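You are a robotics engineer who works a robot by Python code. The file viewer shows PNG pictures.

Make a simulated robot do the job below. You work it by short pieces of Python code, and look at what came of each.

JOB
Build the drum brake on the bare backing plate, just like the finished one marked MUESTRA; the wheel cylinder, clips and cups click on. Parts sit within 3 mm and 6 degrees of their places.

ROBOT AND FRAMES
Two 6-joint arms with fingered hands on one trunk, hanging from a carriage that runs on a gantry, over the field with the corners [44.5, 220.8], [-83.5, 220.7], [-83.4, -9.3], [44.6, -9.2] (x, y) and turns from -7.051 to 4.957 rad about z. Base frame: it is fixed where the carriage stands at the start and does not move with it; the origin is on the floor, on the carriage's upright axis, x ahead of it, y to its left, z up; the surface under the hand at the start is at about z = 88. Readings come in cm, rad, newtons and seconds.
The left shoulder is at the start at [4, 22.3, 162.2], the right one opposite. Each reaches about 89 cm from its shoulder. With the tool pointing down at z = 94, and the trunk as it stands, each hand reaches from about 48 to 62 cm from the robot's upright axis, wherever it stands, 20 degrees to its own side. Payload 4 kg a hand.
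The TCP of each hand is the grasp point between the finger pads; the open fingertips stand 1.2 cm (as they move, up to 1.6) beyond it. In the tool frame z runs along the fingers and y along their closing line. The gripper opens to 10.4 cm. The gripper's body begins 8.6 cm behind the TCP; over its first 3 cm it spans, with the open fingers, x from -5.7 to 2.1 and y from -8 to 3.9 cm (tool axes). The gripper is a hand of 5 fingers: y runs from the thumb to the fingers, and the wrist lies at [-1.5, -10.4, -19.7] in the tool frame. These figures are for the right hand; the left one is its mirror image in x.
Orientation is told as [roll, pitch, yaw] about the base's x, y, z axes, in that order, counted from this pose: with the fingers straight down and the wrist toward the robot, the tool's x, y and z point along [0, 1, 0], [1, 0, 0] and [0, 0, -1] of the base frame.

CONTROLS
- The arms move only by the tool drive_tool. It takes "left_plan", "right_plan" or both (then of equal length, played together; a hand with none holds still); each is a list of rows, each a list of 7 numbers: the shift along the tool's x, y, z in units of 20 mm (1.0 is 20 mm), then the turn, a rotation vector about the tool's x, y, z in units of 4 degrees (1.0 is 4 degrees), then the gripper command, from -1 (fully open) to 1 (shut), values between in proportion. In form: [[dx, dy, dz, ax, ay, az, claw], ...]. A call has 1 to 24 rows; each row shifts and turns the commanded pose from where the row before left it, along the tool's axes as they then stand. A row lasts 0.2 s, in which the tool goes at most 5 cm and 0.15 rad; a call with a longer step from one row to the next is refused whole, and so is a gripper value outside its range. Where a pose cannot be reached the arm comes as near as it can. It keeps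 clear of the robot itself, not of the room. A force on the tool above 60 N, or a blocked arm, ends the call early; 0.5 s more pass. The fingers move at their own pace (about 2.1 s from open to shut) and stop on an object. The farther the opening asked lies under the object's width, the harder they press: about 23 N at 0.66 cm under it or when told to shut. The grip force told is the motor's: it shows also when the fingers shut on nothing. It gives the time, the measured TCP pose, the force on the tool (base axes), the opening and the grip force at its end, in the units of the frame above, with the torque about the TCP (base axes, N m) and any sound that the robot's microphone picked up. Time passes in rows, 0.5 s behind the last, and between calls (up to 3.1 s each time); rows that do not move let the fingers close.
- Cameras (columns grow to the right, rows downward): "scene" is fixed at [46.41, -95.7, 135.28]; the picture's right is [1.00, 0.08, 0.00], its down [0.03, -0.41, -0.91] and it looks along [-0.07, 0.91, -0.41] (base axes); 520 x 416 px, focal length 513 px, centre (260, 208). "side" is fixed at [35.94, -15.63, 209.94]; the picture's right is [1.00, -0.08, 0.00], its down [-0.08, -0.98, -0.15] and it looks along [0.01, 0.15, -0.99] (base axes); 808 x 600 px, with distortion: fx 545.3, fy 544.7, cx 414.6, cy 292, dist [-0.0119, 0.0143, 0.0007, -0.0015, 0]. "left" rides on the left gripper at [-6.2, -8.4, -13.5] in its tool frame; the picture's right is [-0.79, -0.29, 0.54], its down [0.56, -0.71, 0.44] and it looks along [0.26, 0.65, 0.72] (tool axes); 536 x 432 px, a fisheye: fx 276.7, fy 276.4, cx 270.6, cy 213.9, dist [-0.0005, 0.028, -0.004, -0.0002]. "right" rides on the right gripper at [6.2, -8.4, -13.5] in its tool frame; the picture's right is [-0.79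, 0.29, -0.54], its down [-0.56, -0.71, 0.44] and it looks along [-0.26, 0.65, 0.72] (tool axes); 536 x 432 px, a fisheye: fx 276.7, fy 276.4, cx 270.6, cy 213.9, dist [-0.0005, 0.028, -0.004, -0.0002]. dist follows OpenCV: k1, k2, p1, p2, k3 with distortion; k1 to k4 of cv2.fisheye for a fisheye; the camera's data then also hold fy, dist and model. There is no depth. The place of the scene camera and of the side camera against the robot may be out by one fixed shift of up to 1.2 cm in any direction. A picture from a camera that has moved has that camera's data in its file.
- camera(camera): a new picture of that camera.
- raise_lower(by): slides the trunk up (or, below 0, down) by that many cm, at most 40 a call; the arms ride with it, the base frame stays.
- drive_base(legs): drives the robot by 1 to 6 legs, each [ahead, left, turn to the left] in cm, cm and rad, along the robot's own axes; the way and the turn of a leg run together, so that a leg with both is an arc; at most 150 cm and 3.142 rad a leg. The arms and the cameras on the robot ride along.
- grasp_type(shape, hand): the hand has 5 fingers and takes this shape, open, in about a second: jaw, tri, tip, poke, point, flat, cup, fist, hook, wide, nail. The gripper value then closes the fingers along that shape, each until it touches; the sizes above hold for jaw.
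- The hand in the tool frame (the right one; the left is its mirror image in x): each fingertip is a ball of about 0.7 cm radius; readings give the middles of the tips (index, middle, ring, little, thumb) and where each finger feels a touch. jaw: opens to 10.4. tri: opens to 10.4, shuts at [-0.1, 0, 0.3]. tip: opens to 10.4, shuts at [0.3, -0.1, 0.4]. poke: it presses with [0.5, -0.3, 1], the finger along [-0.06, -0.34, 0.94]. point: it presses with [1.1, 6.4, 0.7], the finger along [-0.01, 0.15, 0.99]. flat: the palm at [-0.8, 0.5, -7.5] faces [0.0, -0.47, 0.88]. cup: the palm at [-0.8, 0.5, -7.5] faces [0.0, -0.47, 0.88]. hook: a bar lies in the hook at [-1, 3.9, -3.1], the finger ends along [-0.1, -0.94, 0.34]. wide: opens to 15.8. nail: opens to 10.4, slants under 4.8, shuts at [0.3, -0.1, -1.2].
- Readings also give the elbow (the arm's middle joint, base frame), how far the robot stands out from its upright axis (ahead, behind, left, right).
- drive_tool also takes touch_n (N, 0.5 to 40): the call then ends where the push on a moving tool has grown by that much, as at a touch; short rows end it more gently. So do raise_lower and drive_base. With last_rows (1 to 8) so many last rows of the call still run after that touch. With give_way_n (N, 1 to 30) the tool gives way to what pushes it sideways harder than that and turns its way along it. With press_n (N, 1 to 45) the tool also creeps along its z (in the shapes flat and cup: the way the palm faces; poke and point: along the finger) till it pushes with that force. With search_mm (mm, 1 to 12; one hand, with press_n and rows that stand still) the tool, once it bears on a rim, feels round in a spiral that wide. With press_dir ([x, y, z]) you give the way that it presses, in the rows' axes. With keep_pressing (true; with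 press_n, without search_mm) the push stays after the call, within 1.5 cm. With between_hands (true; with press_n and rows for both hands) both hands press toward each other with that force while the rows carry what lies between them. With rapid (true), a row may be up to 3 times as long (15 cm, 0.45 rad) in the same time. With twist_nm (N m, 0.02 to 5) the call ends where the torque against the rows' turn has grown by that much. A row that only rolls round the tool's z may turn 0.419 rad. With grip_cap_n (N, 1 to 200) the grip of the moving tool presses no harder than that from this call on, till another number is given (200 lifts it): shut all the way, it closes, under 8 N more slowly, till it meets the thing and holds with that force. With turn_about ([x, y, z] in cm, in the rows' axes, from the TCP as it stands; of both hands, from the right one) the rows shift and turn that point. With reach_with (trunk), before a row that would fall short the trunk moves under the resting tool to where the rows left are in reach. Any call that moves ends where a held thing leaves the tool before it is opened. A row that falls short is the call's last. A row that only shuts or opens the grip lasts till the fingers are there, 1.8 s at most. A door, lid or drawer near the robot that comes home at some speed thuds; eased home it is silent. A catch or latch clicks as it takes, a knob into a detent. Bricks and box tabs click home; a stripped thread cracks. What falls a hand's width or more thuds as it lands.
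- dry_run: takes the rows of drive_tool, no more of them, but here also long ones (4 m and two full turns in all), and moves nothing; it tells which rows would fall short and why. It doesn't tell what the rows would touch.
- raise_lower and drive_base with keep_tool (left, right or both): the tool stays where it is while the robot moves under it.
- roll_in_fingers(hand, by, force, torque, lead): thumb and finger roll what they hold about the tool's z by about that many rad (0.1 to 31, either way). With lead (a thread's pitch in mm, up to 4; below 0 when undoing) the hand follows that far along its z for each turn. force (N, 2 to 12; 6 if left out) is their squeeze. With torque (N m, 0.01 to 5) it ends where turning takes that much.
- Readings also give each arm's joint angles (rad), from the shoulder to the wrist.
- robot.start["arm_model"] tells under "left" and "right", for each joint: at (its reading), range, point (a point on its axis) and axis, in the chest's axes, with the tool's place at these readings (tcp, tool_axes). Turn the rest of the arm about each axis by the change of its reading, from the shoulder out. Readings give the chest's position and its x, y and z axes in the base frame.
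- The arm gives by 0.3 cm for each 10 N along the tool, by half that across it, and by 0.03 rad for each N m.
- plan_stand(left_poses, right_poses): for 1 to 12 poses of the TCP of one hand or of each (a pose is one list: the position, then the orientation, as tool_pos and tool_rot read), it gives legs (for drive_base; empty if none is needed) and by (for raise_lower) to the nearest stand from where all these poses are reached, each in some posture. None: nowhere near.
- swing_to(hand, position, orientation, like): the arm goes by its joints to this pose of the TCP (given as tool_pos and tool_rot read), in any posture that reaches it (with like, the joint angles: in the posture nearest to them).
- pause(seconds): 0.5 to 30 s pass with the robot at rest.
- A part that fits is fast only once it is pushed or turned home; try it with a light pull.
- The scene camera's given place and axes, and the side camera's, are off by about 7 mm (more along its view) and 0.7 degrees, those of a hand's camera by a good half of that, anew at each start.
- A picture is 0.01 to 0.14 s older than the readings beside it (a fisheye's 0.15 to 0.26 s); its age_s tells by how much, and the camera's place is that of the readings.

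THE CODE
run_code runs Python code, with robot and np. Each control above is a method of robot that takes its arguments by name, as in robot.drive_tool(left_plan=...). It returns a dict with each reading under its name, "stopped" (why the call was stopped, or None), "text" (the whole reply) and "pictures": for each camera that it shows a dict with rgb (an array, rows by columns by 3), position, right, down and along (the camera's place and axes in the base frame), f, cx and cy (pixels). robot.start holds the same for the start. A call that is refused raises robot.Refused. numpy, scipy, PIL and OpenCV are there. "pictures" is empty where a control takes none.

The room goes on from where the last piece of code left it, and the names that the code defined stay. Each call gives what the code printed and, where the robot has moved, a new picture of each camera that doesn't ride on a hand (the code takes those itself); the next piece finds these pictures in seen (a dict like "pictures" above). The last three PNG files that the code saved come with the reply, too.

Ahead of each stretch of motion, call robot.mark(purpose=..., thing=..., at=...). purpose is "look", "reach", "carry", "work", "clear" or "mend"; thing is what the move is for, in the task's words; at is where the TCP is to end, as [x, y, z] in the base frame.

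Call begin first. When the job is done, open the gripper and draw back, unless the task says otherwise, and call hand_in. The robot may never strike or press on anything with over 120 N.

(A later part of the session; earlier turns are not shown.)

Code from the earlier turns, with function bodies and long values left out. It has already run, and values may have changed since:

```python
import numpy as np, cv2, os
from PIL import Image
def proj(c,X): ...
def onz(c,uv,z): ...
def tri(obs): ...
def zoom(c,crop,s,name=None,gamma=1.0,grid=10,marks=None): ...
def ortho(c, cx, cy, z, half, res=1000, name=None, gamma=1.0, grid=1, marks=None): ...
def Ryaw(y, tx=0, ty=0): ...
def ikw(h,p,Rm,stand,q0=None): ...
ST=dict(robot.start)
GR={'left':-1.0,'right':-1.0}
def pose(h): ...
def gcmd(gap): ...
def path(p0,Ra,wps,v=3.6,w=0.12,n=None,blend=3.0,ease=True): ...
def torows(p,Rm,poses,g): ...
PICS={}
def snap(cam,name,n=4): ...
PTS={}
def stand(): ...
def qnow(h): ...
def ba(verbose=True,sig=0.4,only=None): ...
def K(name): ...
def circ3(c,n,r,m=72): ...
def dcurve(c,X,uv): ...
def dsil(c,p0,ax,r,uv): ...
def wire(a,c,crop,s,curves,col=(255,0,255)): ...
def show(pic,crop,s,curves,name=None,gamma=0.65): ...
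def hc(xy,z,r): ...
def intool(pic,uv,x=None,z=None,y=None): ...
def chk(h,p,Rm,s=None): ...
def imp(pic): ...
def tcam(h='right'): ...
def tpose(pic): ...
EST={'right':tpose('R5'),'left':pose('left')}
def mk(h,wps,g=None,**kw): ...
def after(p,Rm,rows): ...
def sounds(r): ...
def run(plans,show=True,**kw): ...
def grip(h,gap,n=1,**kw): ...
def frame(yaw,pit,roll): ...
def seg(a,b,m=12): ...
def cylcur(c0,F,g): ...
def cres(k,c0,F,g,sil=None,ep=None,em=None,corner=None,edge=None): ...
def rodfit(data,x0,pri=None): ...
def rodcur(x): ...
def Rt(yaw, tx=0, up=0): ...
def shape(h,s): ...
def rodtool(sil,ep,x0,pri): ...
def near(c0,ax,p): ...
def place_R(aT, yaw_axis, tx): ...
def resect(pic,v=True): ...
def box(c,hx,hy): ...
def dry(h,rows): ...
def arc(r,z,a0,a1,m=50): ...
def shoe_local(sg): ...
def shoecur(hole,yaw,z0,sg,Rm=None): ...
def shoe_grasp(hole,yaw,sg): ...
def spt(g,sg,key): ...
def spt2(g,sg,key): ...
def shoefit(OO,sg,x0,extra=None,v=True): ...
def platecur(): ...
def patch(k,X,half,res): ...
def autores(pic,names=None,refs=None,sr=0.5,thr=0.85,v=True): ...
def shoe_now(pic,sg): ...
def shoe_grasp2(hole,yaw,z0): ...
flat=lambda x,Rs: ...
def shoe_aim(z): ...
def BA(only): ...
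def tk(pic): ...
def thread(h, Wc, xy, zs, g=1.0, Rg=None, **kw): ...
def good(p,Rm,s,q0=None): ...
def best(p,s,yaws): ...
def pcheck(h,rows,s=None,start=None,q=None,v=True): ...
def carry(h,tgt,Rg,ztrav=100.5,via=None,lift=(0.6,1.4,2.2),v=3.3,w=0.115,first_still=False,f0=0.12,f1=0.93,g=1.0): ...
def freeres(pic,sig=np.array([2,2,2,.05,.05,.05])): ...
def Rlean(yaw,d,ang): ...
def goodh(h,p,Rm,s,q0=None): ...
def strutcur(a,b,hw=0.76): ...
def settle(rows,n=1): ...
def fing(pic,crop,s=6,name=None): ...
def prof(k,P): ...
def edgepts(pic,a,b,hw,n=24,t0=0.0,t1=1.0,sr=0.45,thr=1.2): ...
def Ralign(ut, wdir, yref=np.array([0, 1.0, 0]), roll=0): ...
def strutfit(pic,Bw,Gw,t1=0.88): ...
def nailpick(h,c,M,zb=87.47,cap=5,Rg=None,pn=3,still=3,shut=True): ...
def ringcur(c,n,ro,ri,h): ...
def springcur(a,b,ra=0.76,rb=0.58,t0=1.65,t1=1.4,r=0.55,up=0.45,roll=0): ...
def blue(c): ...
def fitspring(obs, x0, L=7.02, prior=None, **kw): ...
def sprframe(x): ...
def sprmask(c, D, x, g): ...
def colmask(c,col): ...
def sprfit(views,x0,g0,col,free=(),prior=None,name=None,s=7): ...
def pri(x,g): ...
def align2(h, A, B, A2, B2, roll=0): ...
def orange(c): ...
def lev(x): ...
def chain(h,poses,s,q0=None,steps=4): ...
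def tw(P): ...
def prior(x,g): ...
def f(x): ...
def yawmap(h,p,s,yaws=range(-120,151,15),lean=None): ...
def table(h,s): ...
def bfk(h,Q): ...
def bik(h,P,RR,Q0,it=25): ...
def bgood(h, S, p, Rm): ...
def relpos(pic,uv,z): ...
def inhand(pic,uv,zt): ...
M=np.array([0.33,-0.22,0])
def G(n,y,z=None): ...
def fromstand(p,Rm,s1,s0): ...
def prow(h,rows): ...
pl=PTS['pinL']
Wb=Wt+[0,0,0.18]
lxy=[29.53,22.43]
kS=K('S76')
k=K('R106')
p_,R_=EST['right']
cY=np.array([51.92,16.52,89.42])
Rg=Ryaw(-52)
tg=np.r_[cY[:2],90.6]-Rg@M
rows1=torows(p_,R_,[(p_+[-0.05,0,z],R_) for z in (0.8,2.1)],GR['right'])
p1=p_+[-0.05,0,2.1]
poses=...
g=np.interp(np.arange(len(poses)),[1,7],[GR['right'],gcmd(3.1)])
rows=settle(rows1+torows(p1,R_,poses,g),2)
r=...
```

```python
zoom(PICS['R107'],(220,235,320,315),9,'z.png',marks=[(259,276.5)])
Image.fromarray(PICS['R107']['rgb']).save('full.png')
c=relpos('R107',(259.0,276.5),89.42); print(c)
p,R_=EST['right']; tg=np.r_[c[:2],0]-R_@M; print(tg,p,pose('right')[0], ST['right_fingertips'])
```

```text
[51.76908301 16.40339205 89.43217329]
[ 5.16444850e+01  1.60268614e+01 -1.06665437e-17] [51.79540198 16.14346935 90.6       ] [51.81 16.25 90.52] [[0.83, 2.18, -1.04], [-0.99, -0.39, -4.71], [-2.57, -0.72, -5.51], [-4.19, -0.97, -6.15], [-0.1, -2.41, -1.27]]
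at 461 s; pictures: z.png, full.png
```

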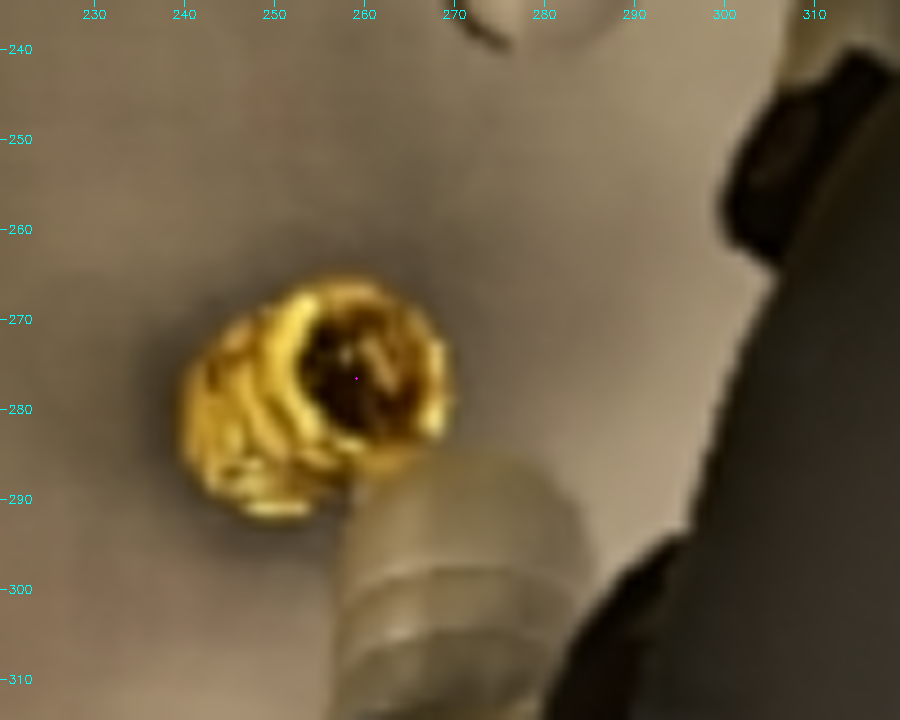

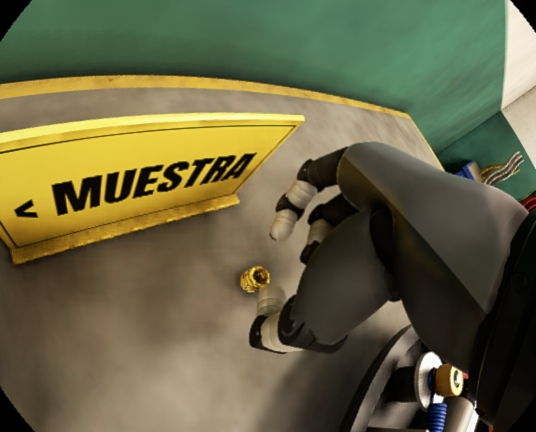

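```python
p,R_=EST['right']
poses=[(np.r_[tg[:2],z],R_) for z in (90.1,89.2,88.4,87.95,87.75)]
rows=torows(p,R_,poses,GR['right'])
r=run({'right':settle(rows,2)},touch_n=3); print(r.get('right_touch'))
snap('right','R108'); zoom(PICS['R108'],(235,220,335,300),9,'z.png',marks=[(282,262)])
```

```text
> right_mean force: [-0.44, -0.11, 0.12]
  > right joints allow a turn about the tool's z of: [0.349, -1.745]
right t 463.1 pos [51.83, 16.26, 87.84] rpy [  0.2  -0.1 -52. ] F [-0.4, 0.7, -0.4] gap 3.07 grip 0.1 q [ 0.37  0.22  0.    0.64 -0.54 -0.91  1.63]
   read - aim [ 0.19  0.23  0.09  0.02 -0.21 -0.02] T [0.01, 0.0, -0.01]
None
at 463 s; pictures: scene, side, z.png
```

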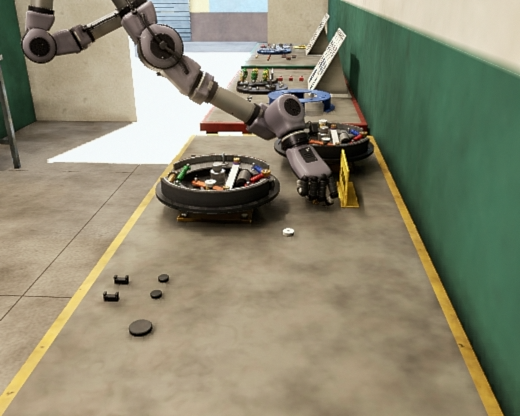

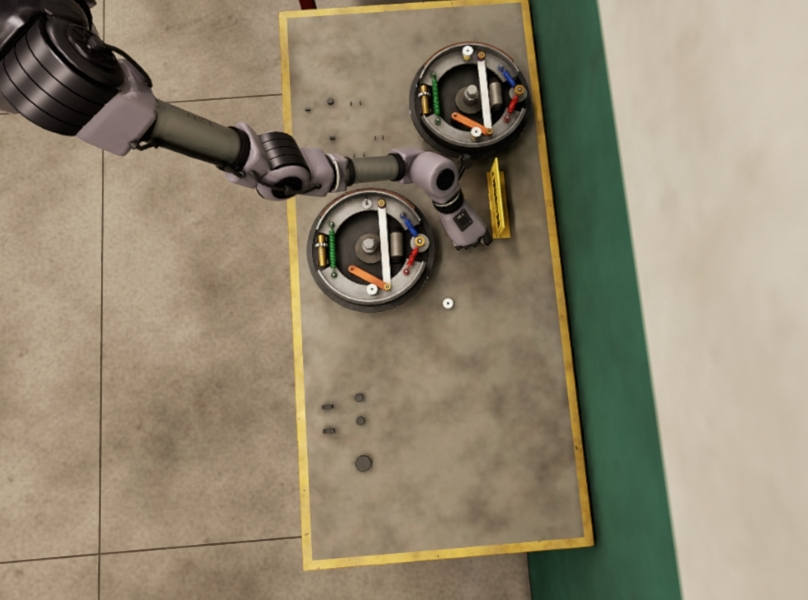

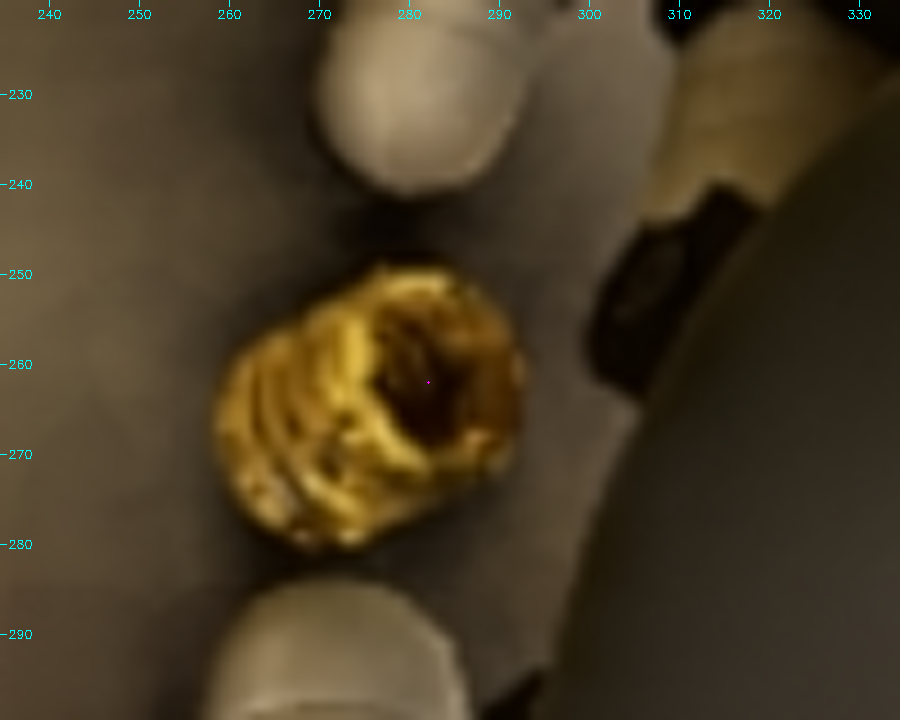

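```python
r=grip('right',0,n=7,grip_cap_n=5); print(ST['right_fingertips'],r.get('right_touch'))
snap('right','R109'); zoom(PICS['R109'],(235,220,335,300),9,'z.png',marks=[(282,262)])
pl=PTS['pinL']; print(pl)
Rg=Ryaw(-13); Wb=np.array([0.33,-0.2,-0.2]); tgt=np.r_[pl[:2],98.7]-Rg@Wb
rows=carry('right',tgt,Rg,ztrav=101,f0=0.05)
print(len(rows),tgt)
```

```text
> right_mean force: [-0.09, -0.04, 0.01]
  > right_touch: [[0.38, 0.35, -1.15], -, -, -, [0.13, -1.1, -1.28]]
  > right joints allow a turn about the tool's z of: [0.349, -1.745]
right t 465.4 pos [51.82, 16.26, 87.85] rpy [  0.2  -0.1 -52. ] F [0.5, -0.1, -0.1] gap 0.78 grip 5.2 q [ 0.37  0.22  0.    0.64 -0.54 -0.91  1.63]
   read - aim [ 0.18  0.23  0.1   0.02 -0.21 -0.02] T [0.01, -0.02, -0.02]
[[0.66, 0.79, -1.11], [-1.04, -0.32, -5.71], [-2.65, -0.59, -6.43], [-4.3, -0.82, -6.99], [-0.05, -1.65, -1.26]] [[0.38, 0.35, -1.15], None, None, None, [0.13, -1.1, -1.28]]
[29.53121365 22.41067925 97.96843548]
16 [29.65185381 22.04414692 98.5       ]
at 465 s; pictures: scene, side, z.png
```

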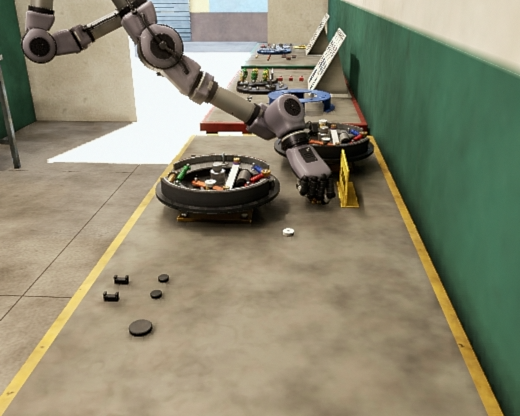

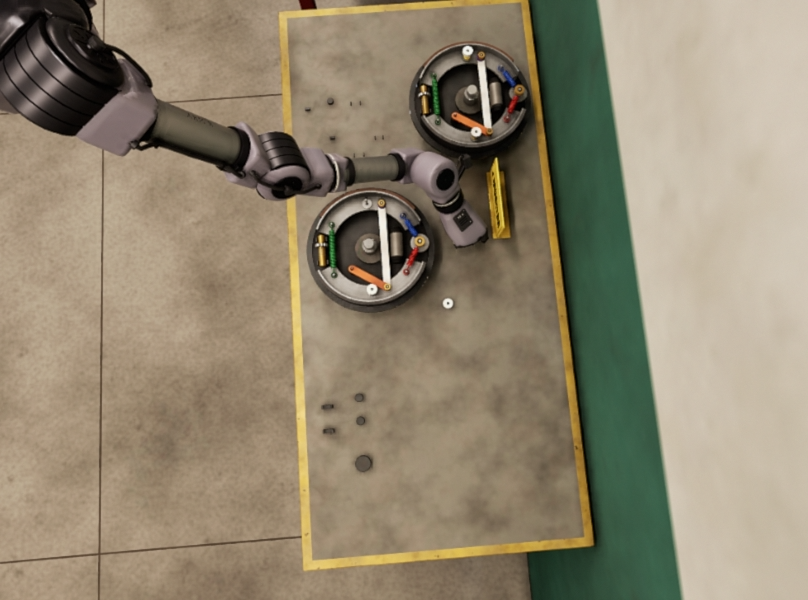

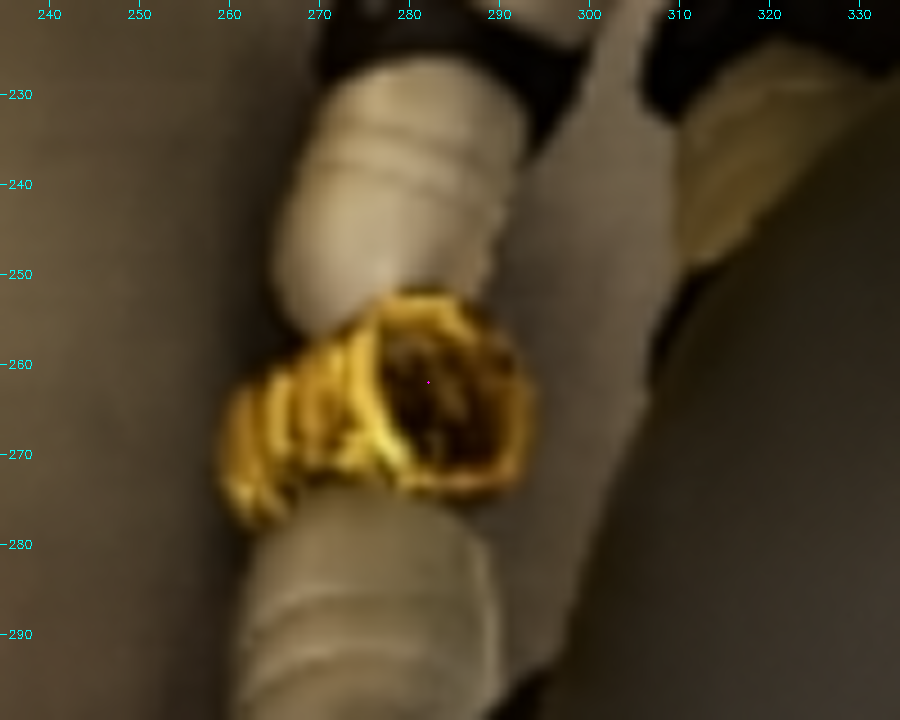

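```python
Wt=inhand('R109',(283.0,263.4),-1.62); print(Wt)
Wb=np.array([Wt[0],Wt[1],-0.2]); tgt=np.r_[pl[:2],98.7]-Rg@Wb
rows=settle(carry('right',tgt,Rg,ztrav=101,f0=0.05),2)
ok=pcheck('right',rows) and dry('right',rows); print(ok)
p,R_=EST['right']
for r_ in rows:
    p,R_=after(p,R_,[r_]); print(p.round(1),end=' ')
if ok:
    robot.mark(purpose='carry',thing='second yellow hold-down spring',at=[float(x) for x in tgt+[0,0,-2.2]])
    r=run({'right':rows}); print(r.get('right_touch'))
    snap('right','R110'); print(autores('R110',refs=['R102','R104']))
    zoom(PICS['R110'],(220,225,320,305),9,'z.png',marks=proj(K('R110'),pl))
    Image.fromarray(PICS['R110']['rgb']).save('full.png')
```

```text
[ 0.20305009 -0.24880257 -1.62      ]
ik ok True n 18 min margin 0.47  min q2 0.07  min|q5| 0.94  min elbow 0.68  max step 0.16
True
[51.6 16.  88.4] [51.6 16.  89.2] [51.6 16.  90. ] [51.6 16.  91.5] [51.6 16.  94.2] [51.6 16.  97.3] [ 51.2  16.2 100.2] [ 48.5  16.9 101. ] [ 45.5  17.7 101. ] [ 42.6  18.6 101. ] [ 39.7  19.4 101. ] [ 36.7  20.2 101. ] [ 33.8  21.  101. ] [ 30.9  21.8 100.9] [29.7 22.2 99.6] [29.7 22.2 98.5] [29.7 22.2 98.5] [29.7 22.2 98.5]   > right_mean force: [0.21, -0.45, -0.04]
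  > right_touch: [[0.34, 0.46, -1.08], -, -, -, [0.02, -1.07, -1.31]]
  > right joints allow a turn about the tool's z of: [1.571, -2.793]
right t 469.3 pos [29.59, 22.41, 98.61] rpy [  0.2   0.  -13.1] F [0.1, 0.4, 0.5] gap 0.72 grip 4.7 q [-0.47  0.06  0.    1.97 -0.42 -1.04  0.87]
   read - aim [-0.14  0.25  0.11  0.22 -0.05 -0.06] T [0.02, 0.0, 0.05]
[[0.34, 0.46, -1.08], None, None, None, [0.02, -1.07, -1.31]]
R110 [-0.02 -0.03 -0.08] [ 0.06 -0.05 -0.42] {'post': 0.6, 's_post': 0.3, 's_grR': 0.3, 'dk_low': 0.6, 'rd_low': 0.7}
(array([29.5200416 , 22.31252378, 98.4798164 ]), array([[ 2.21990328e-01,  9.75047048e-01, -1.88363816e-03],
       [ 9.75048573e-01, -2.21991349e-01, -3.49145403e-04],
       [-7.58584572e-04, -1.75913180e-03, -9.99998165e-01]]))
at 469 s; pictures: scene, side, z.png, full.png
```

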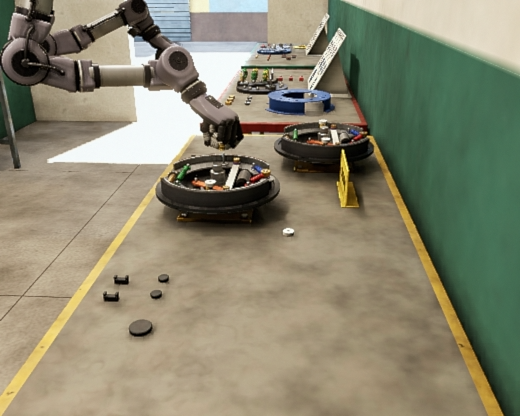

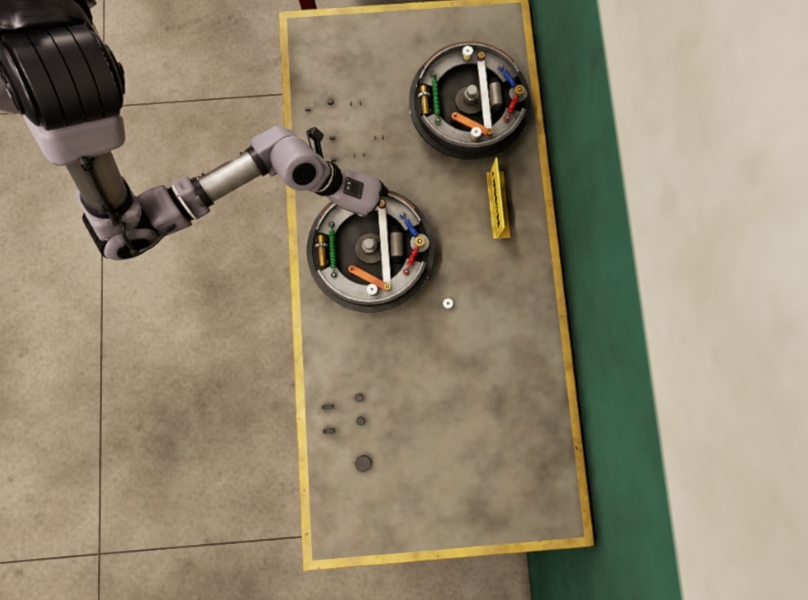

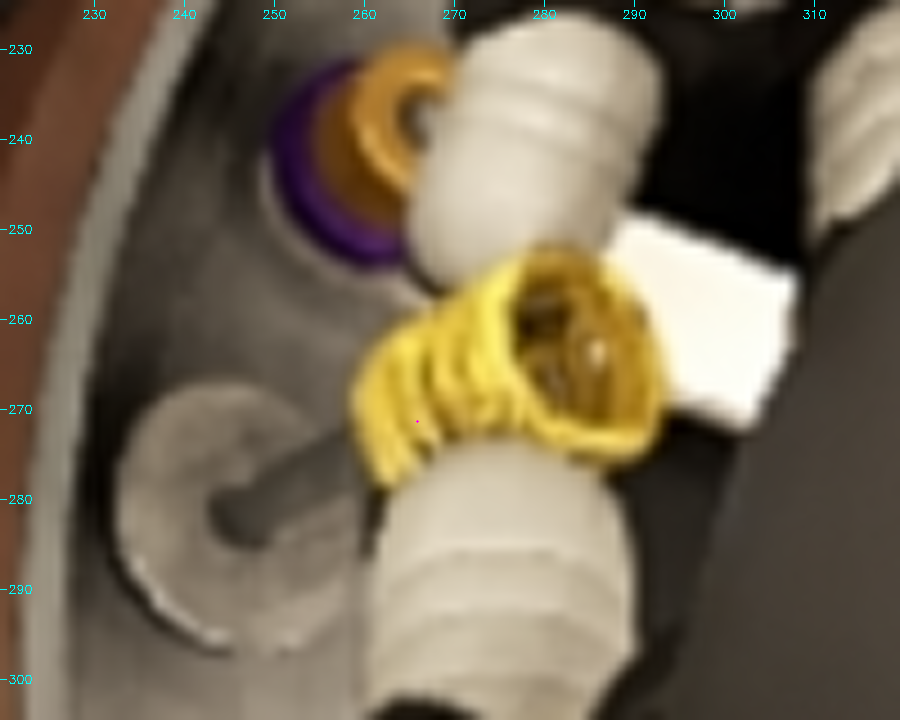

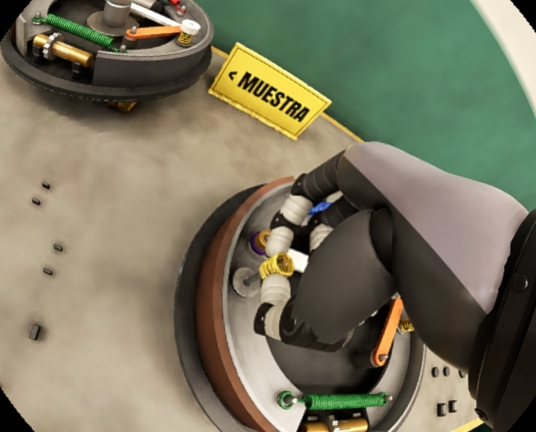

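```python
Wt=inhand('R110',(283.3,263.8),-1.64); Wb=Wt+[0,0,1.46]; print(Wt)
tp,tR=tpose('R110'); print('bottom now',tp+tR@Wb,'pin',pl)
off=EST['right'][0]-tp; print(off)
th=np.linspace(0,2*np.pi,36)
circ=lambda c,r:np.array([c+[r*np.cos(t),r*np.sin(t),0] for t in th])
mk_=np.vstack([proj(tk('R110'),circ(Wt,0.76)),proj(tk('R110'),circ(Wb,0.76)),proj(K('R110'),np.array([np.r_[pl[:2],z] for z in np.arange(95.4,98,0.2)])),proj(K('R110'),circ(np.r_[pl[:2],95.4],1.2))])
zoom(PICS['R110'],(225,235,305,305),11,'z.png',marks=mk_)
```

```text
[ 0.1873966  -0.27467067 -1.64      ]
bottom now [29.29416406 22.55628193 98.6601571 ] pin [29.53121365 22.41067925 97.96843548]
[ 0.20792149 -0.15565885  0.0201836 ]
at 469 s; pictures: z.png
```

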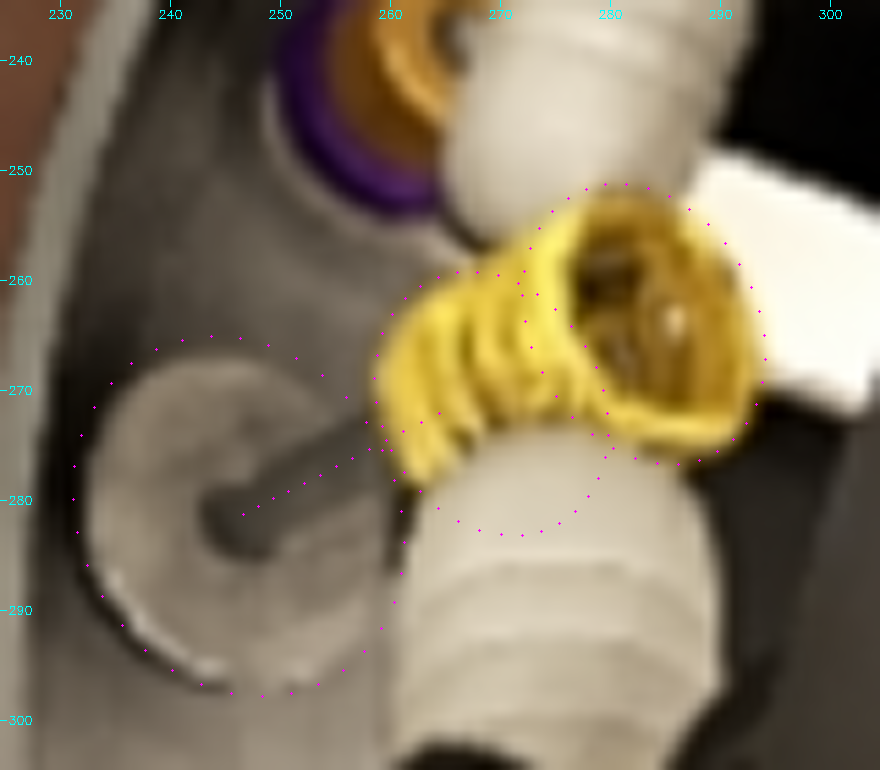

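```python
xy=pl[:2]+off[:2]
r=thread('right',Wb,xy,[98.5,98.25,98.0,97.75,97.45,97.1,96.75,96.5,96.5],touch_n=2.5); print(r.get('stopped'),r.get('right_touch'))
snap('right','R111'); print(autores('R111',refs=['R102','R104','R110']))
mk_=np.vstack([proj(K('R111'),np.array([np.r_[pl[:2],z] for z in np.arange(95.4,98,0.2)])),proj(K('R111'),circ(np.r_[pl[:2],95.4],1.12))])
zoom(PICS['R111'],(235,225,315,300),11,'z.png',marks=mk_)
```

```text
> right_touch: [[0.5, 0.25, -1.05], -, -, -, [0.05, -1.08, -1.31]]
  > right joints allow a turn about the tool's z of: [1.745, -2.967]
right t 471.2 pos [30.1, 22.24, 96.41] rpy [  0.2   0.  -13.1] F [-0.9, 1.0, -0.3] gap 0.77 grip 5.0 q [-0.45  0.08  0.    1.89 -0.43 -0.99  0.91]
   read - aim [ 0.14  0.23  0.09  0.22 -0.05 -0.12] T [0.01, 0.0, 0.02]
None [[0.5, 0.25, -1.05], None, None, None, [0.05, -1.08, -1.31]]
R111 [ 0.05  0.02 -0.14] [-0.02  0.1  -0.31] {'post': 0.7, 's_cupR': 0.3, 's_post': 0.4, 's_grR': 0.2, 'dk_low': 0.4, 'rd_low': 1.0}
(array([29.94203604, 22.07352586, 96.59904705]), array([[ 2.25193008e-01,  9.74311692e-01, -2.19895892e-03],
       [ 9.74314170e-01, -2.25192225e-01,  6.00778109e-04],
       [ 9.01566835e-05, -2.27776787e-03, -9.99997402e-01]]))
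at 471 s; pictures: scene, side, z.png
```

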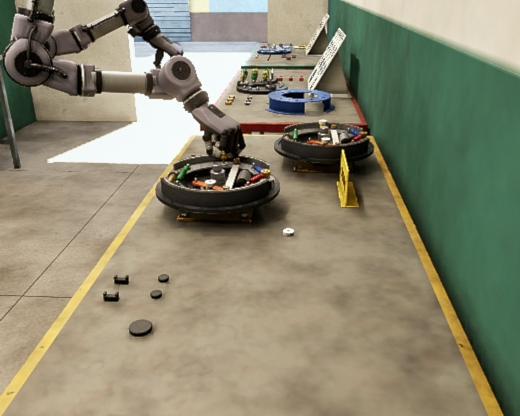

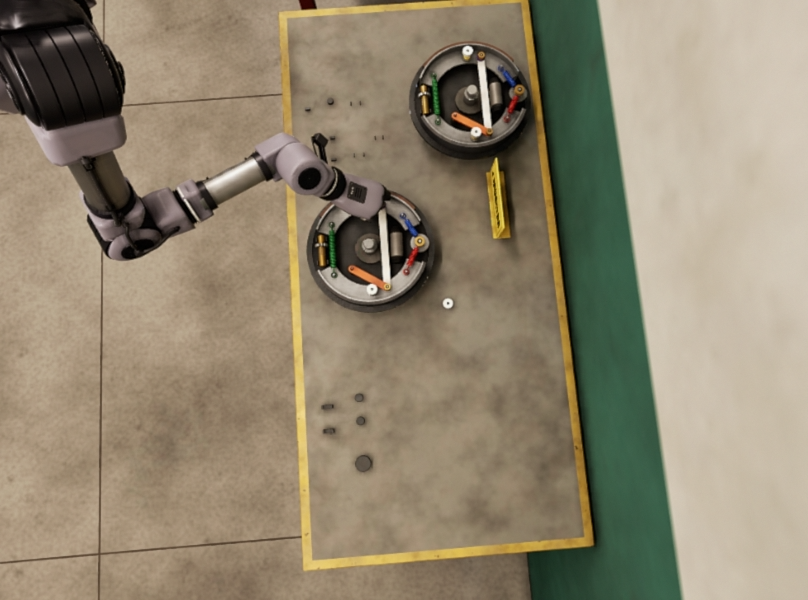

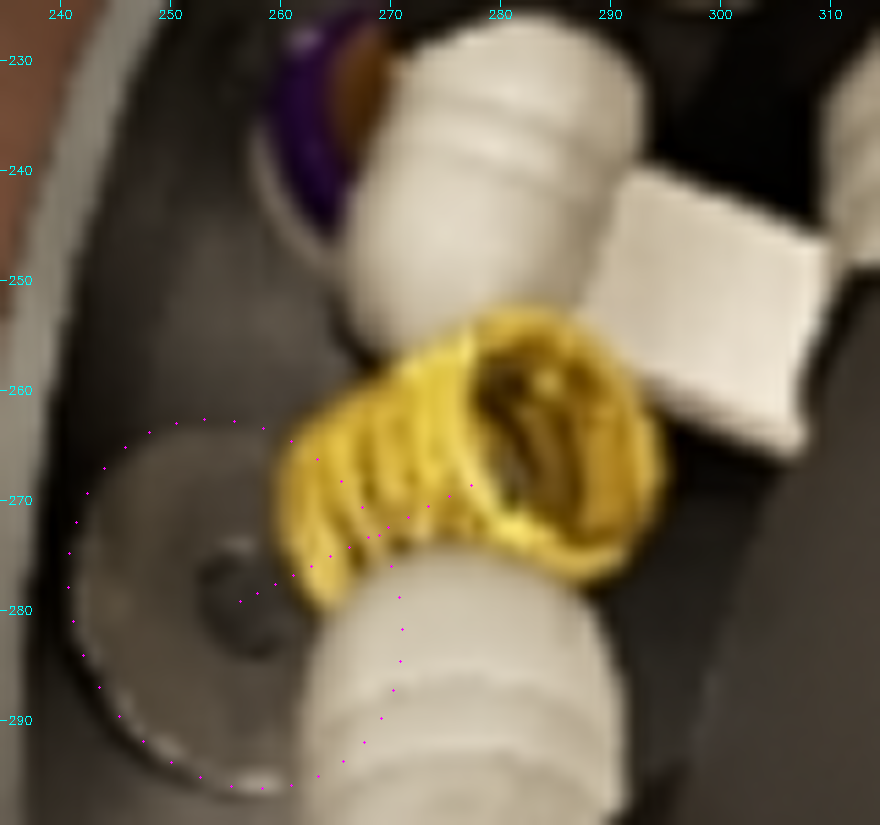

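```python
print(stand())
cup=np.array([45.80,-0.03,88.67])
for y in (-40,-20,0,10,20,30,45):
    Rg=Ryaw(y); out=[]
    for z in (101,90,87.5):
        q,o,mg=ikw('right',np.r_[cup[:2],z],Rg,stand(),qnow('right')); out.append((bool(o),round(float(mg),2),np.round(q,2).tolist()))
    print(y,out)
```

```text
(-14.16, 39.29, 152.44, np.float64(27.213345537092717))
-40 [(True, 0.86, [-0.29, 0.77, 1.57, 0.1, -1.1, 1.43]), (True, 0.94, [-0.09, 0.53, 1.1, -0.12, -0.79, 1.35]), (True, 0.9, [-0.02, 0.49, 0.95, -0.17, -0.7, 1.37])]
-20 [(True, 0.74, [-0.42, 0.88, 1.59, 0.22, -0.81, 1.21]), (True, 0.99, [-0.16, 0.59, 1.13, 0.07, -0.58, 0.99]), (True, 0.95, [-0.09, 0.55, 0.99, 0.04, -0.49, 0.96])]
0 [(True, 0.66, [-0.49, 0.98, 1.56, 0.44, -0.55, 0.86]), (True, 0.97, [-0.18, 0.66, 1.15, 0.5, -0.44, 0.38]), (True, 0.98, [-0.1, 0.61, 1.02, 0.56, -0.39, 0.25])]
10 [(True, 0.64, [-0.51, 1.03, 1.55, 0.65, -0.45, 0.58]), (True, 0.98, [-0.17, 0.71, 1.14, 0.83, -0.44, -0.02]), (True, 0.97, [-0.09, 0.66, 1.01, 0.91, -0.41, -0.19])]
20 [(True, 0.65, [-0.51, 1.08, 1.53, 0.97, -0.4, 0.19]), (True, 1.01, [-0.14, 0.75, 1.1, 1.16, -0.49, -0.45]), (True, 0.91, [-0.04, 0.71, 0.94, 1.26, -0.48, -0.64])]
30 [(True, 0.68, [-0.47, 1.12, 1.49, 1.36, -0.43, -0.28]), (True, 0.97, [-0.08, 0.78, 1.0, 1.43, -0.59, -0.85]), (True, 0.78, [0.04, 0.73, 0.81, 1.5, -0.61, -1.05])]
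45 [(True, 0.81, [-0.34, 1.12, 1.35, 1.74, -0.64, -0.88]), (True, 0.73, [0.1, 0.79, 0.76, 1.62, -0.83, -1.34]), (False, 0.26, [0.39, 0.73, 0.3, 1.63, -0.89, -1.67])]
at 471 s; pictures: none, as the robot has not moved
```

```python
robot.mark(purpose='clear',thing='second yellow hold-down spring',at=[float(x) for x in EST['right'][0]])
r=grip('right',1.9,n=3); print(r.get('right_touch'))
snap('right','R112')
zoom(PICS['R112'],(235,225,315,300),11,'z.png')
```

```text
> right_mean force: [0.07, -0.2, 0.06]
  > right joints allow a turn about the tool's z of: [1.745, -2.967]
right t 473.0 pos [30.11, 22.24, 96.44] rpy [  0.2   0.  -13.1] F [-0.5, 0.4, 0.1] gap 1.92 grip 0.1 q [-0.45  0.08  0.    1.89 -0.43 -0.99  0.91]
   read - aim [ 0.15  0.23  0.12  0.22 -0.05 -0.06] T [0.02, -0.03, 0.05]
None
at 473 s; pictures: scene, side, z.png
```

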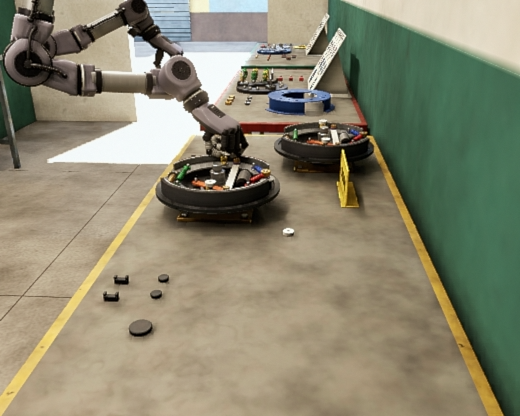

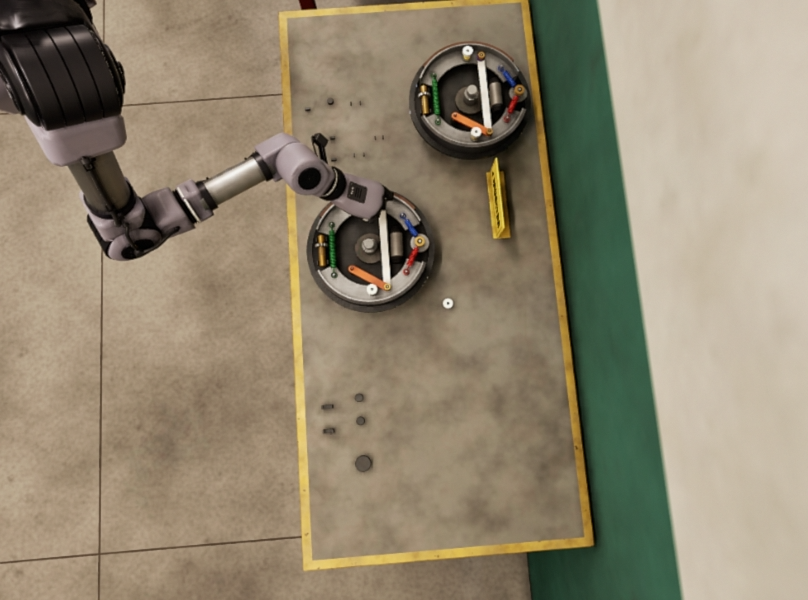

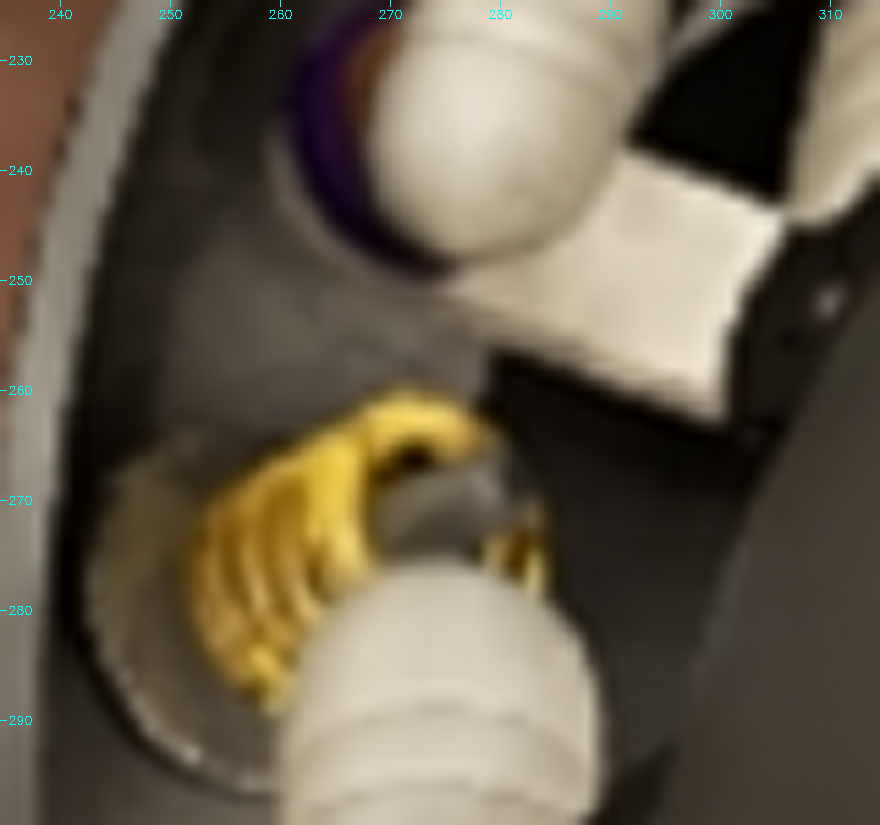

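```python
p,R_=EST['right']; Rg=Ryaw(20); Mc=np.array([0.36,-0.2,0])
tgt=np.r_[cup[:2],90.0]-Rg@Mc
rows=carry('right',tgt,Rg,ztrav=101,lift=(0.6,1.4,2.2),f0=0.03,f1=0.95,g=GR['right'])
n=len(rows); g0=GR['right']; g1=gcmd(3.5)
for i,r_ in enumerate(rows): r_[6]=float(g0 if i<5 else g0+(g1-g0)*min(1,(i-4)/3))
rows=settle(rows,2)
prow('right',rows)
ok=pcheck('right',rows) and dry('right',rows); print(ok,len(rows))
```

```text
0 [30.  22.  96.9] -13 True [-0.46  0.08  1.91 -0.42 -1.    0.9 ] 0.48
1 [30.  22.  97.7] -13 True [-0.46  0.08  1.94 -0.42 -1.02  0.89] 0.48
2 [30.  22.  98.5] -13 True [-0.46  0.08  1.97 -0.41 -1.05  0.88] 0.49
3 [ 30.   22.  100.1] -12 True [-0.47  0.09  2.02 -0.39 -1.09  0.85] 0.49
4 [ 31.5  19.9 101. ] -9 True [-0.48  0.23  2.05 -0.27 -1.09  0.86] 0.47
5 [ 33.3  17.4 101. ] -6 True [-0.51  0.4   2.02 -0.15 -1.04  0.9 ] 0.49
6 [ 35.2  14.8 101. ] -2 True [-0.54  0.55  1.98 -0.04 -0.95  0.94] 0.53
7 [ 37.   12.2 101. ] 1 True [-0.57  0.7   1.93  0.06 -0.84  0.96] 0.58
8 [ 38.9   9.7 101. ] 5 True [-0.59  0.82  1.86  0.16 -0.72  0.95] 0.56
9 [ 40.8   7.1 101. ] 8 True [-0.6   0.92  1.78  0.27 -0.6   0.9 ] 0.55
10 [ 42.6   4.5 101. ] 12 True [-0.59  0.99  1.7   0.42 -0.5   0.76] 0.56
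11 [ 44.5   2.  101. ] 15 True [-0.55  1.04  1.61  0.66 -0.43  0.53] 0.6
12 [46.  -0.2 99.7] 19 True [-0.44  1.01  1.49  0.95 -0.44  0.14] 0.71
13 [46.1 -0.3 96.5] 19 True [-0.33  0.91  1.37  1.02 -0.47 -0.06] 0.82
14 [46.1 -0.3 93.3] 20 True [-0.23  0.83  1.24  1.09 -0.49 -0.26] 0.92
15 [46.1 -0.3 91.1] 20 True [-0.16  0.78  1.13  1.15 -0.49 -0.4 ] 0.99
16 [46.1 -0.3 90. ] 20 True [-0.12  0.75  1.07  1.18 -0.49 -0.48] 1.03
17 [46.1 -0.3 90. ] 20 True [-0.12  0.75  1.07  1.18 -0.49 -0.48] 1.03
18 [46.1 -0.3 90. ] 20 True [-0.12  0.75  1.07  1.18 -0.49 -0.48] 1.03
ik ok True n 19 min margin 0.47  min q2 0.08  min|q5| 0.43  min elbow 1.07  max step 0.38
True 19
at 473 s; pictures: scene, side
```

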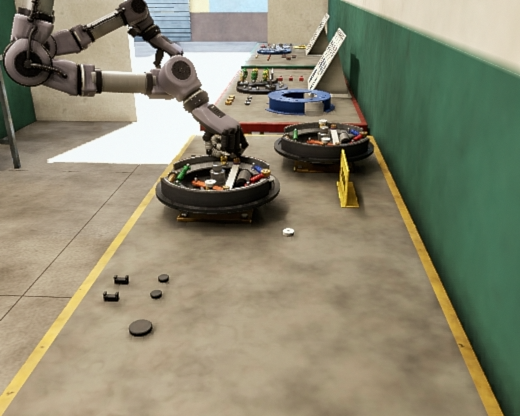

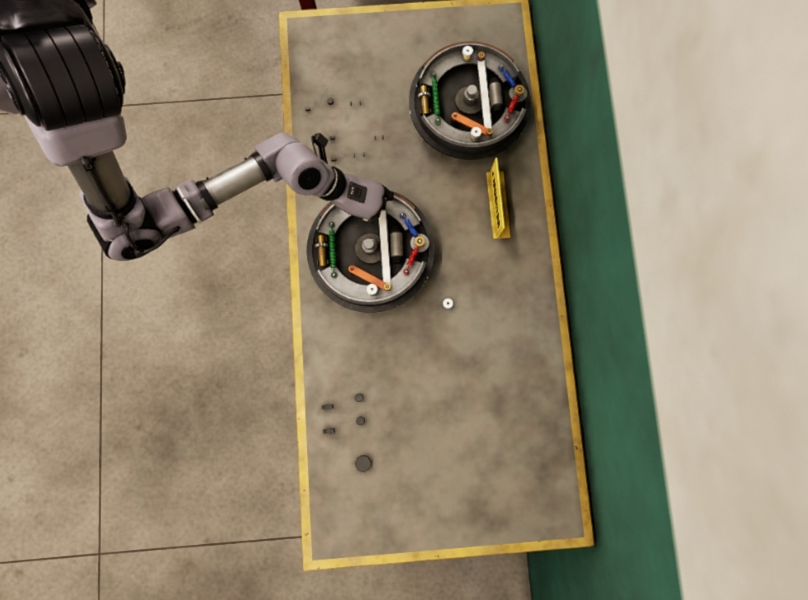

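```python
robot.mark(purpose='reach',thing='second white hold-down cup',at=[float(tgt[0]),float(tgt[1]),87.6])
r=run({'right':rows}); print(r.get('stopped'))
snap('right','R113'); uv=proj(K('R113'),cup)[0]; print(uv)
zoom(PICS['R113'],(220,235,320,315),9,'z.png',marks=[uv])
Image.fromarray(PICS['R113']['rgb']).save('full.png')
```

```text
> right_mean force: [0.24, -0.21, -0.37]
  > right joints allow a turn about the tool's z of: [0.0, -0.524]
right t 476.9 pos [46.36, -0.1, 90.09] rpy [ 0.2 -0.2 20.1] F [-0.3, -0.4, 0.2] gap 3.54 grip 0.0 q [-0.12  0.75  0.    1.08  1.18 -0.49 -0.48]
   read - aim [ 0.25  0.2   0.09  0.24 -0.16  0.05] T [0.03, -0.02, -0.01]
None
[254.07530431 277.59233521]
at 477 s; pictures: scene, side, z.png, full.png
```

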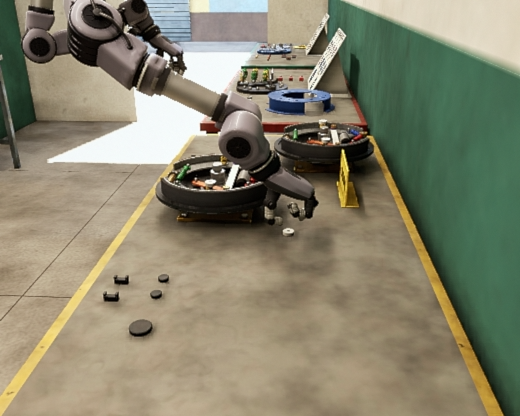

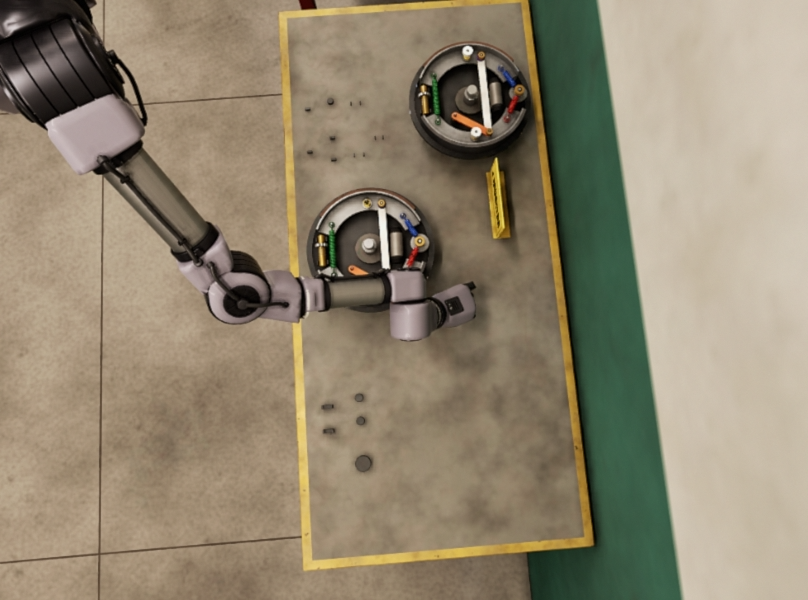

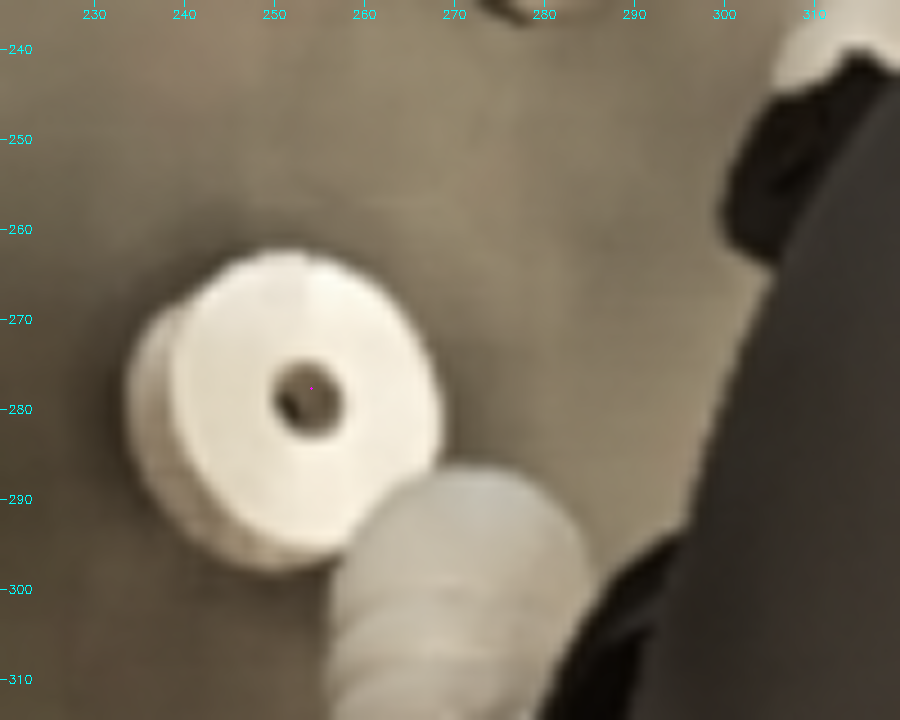

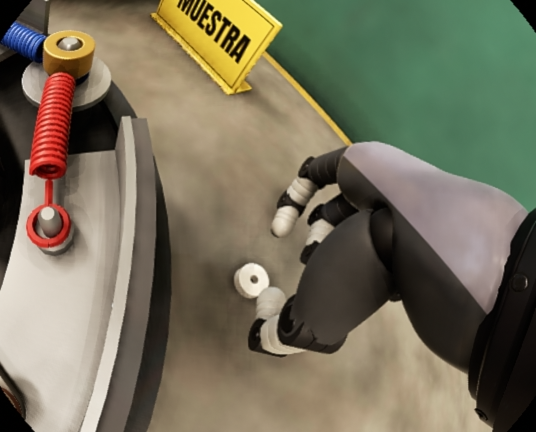

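```python
c=relpos('R113',(253.7,278.8),88.67); print(c, K('R113')['position'], PTS.get('dk_strut'))
r=nailpick('right',c,Mc,shut=False)
snap('right','R114'); zoom(PICS['R114'],(235,220,335,300),9,'z.png',marks=[(278.5,263.7)])
```

```text
[45.62478549 -0.14842893 88.53825733] [ 36.10888528   2.82249608 103.69599393] [32.75844035  3.48185561 96.71945943]
  > right joints allow a turn about the tool's z of: [0.0, -0.175]
  > right_mean force: [-0.28, 0.06, 1.25]
  > right_touch: [[1.2, 1.89, -0.52], -, -, -, [0.46, -2.06, -0.47]]
  > right joints allow a turn about the tool's z of: [0.0, 0.0]
right t 479.5 pos [46.24, -0.49, 87.5] rpy [ 0.2 -0.3 20.1] F [-0.9, 0.3, 3.5] gap 3.52 grip 0.1 q [-0.02  0.71  0.    0.92  1.3  -0.49 -0.69]
   read - aim [ 0.3  -0.07 -0.22  0.28 -0.26  0.05] T [0.0, 0.0, 0.02]
[[1.2, 1.89, -0.52], None, None, None, [0.46, -2.06, -0.47]]
at 480 s; pictures: scene, side, z.png
```

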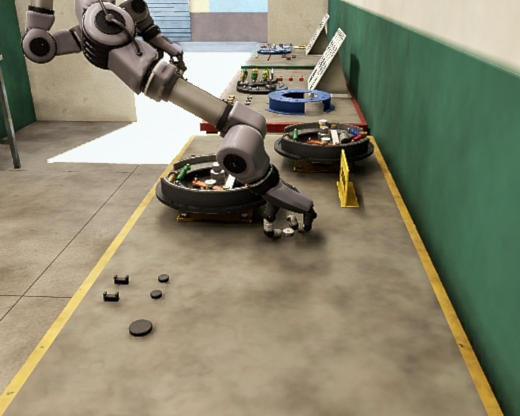

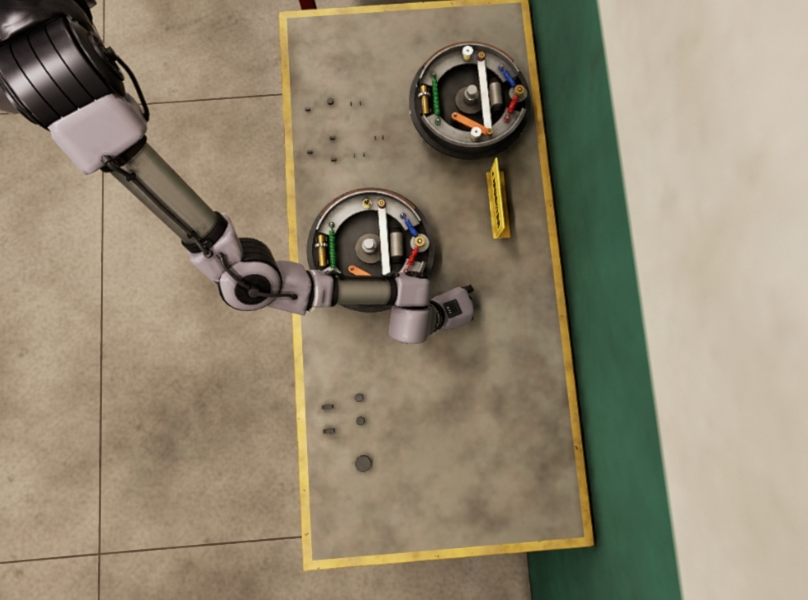

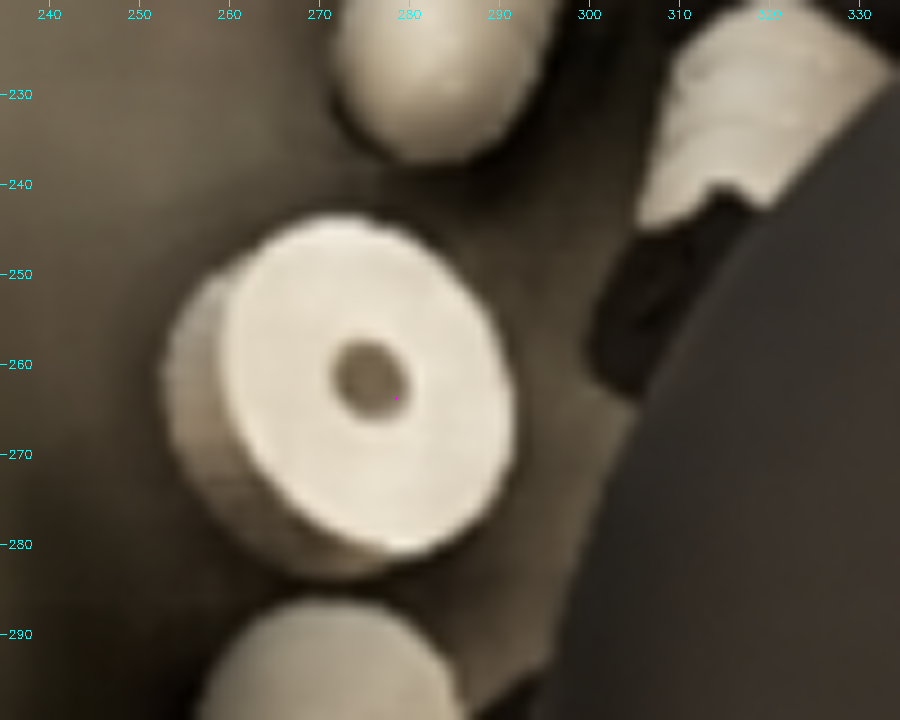

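```python
print(inhand('R114',(275.6,261.8),-1.2), inhand('R114',(278.5,263.7),-1.2), ST['right_fingertips'])
a=np.array(ST['right_fingertips'][0][:2]); b=np.array(ST['right_fingertips'][4][:2]); u=(a-b)/np.linalg.norm(a-b); nrm=np.array([u[1],-u[0]])
w=inhand('R114',(275.6,261.8),-1.2)[:2]; print('perp',(w-b)@nrm,'along',(w-(a+b)/2)@u,nrm)
print([k for k in PICS if k.startswith('R')][-22:])
```

```text
[ 0.47547137 -0.14410199 -1.2       ] [ 0.26078564 -0.14844844 -1.2       ] [[0.83, 2.32, -1.11], [-1.02, -0.41, -4.66], [-2.6, -0.79, -5.54], [-4.14, -1.0, -6.15], [-0.01, -2.47, -1.28]]
perp 0.07642324255393351 along -0.056754500677876116 [ 0.9849693  -0.17272948]
['R93', 'R94', 'R95', 'R96', 'R97', 'R98', 'R99', 'R100', 'R101', 'R102', 'R103', 'R104', 'R105', 'R106', 'R107', 'R108', 'R109', 'R110', 'R111', 'R112', 'R113', 'R114']
at 480 s; pictures: none, as the robot has not moved
```

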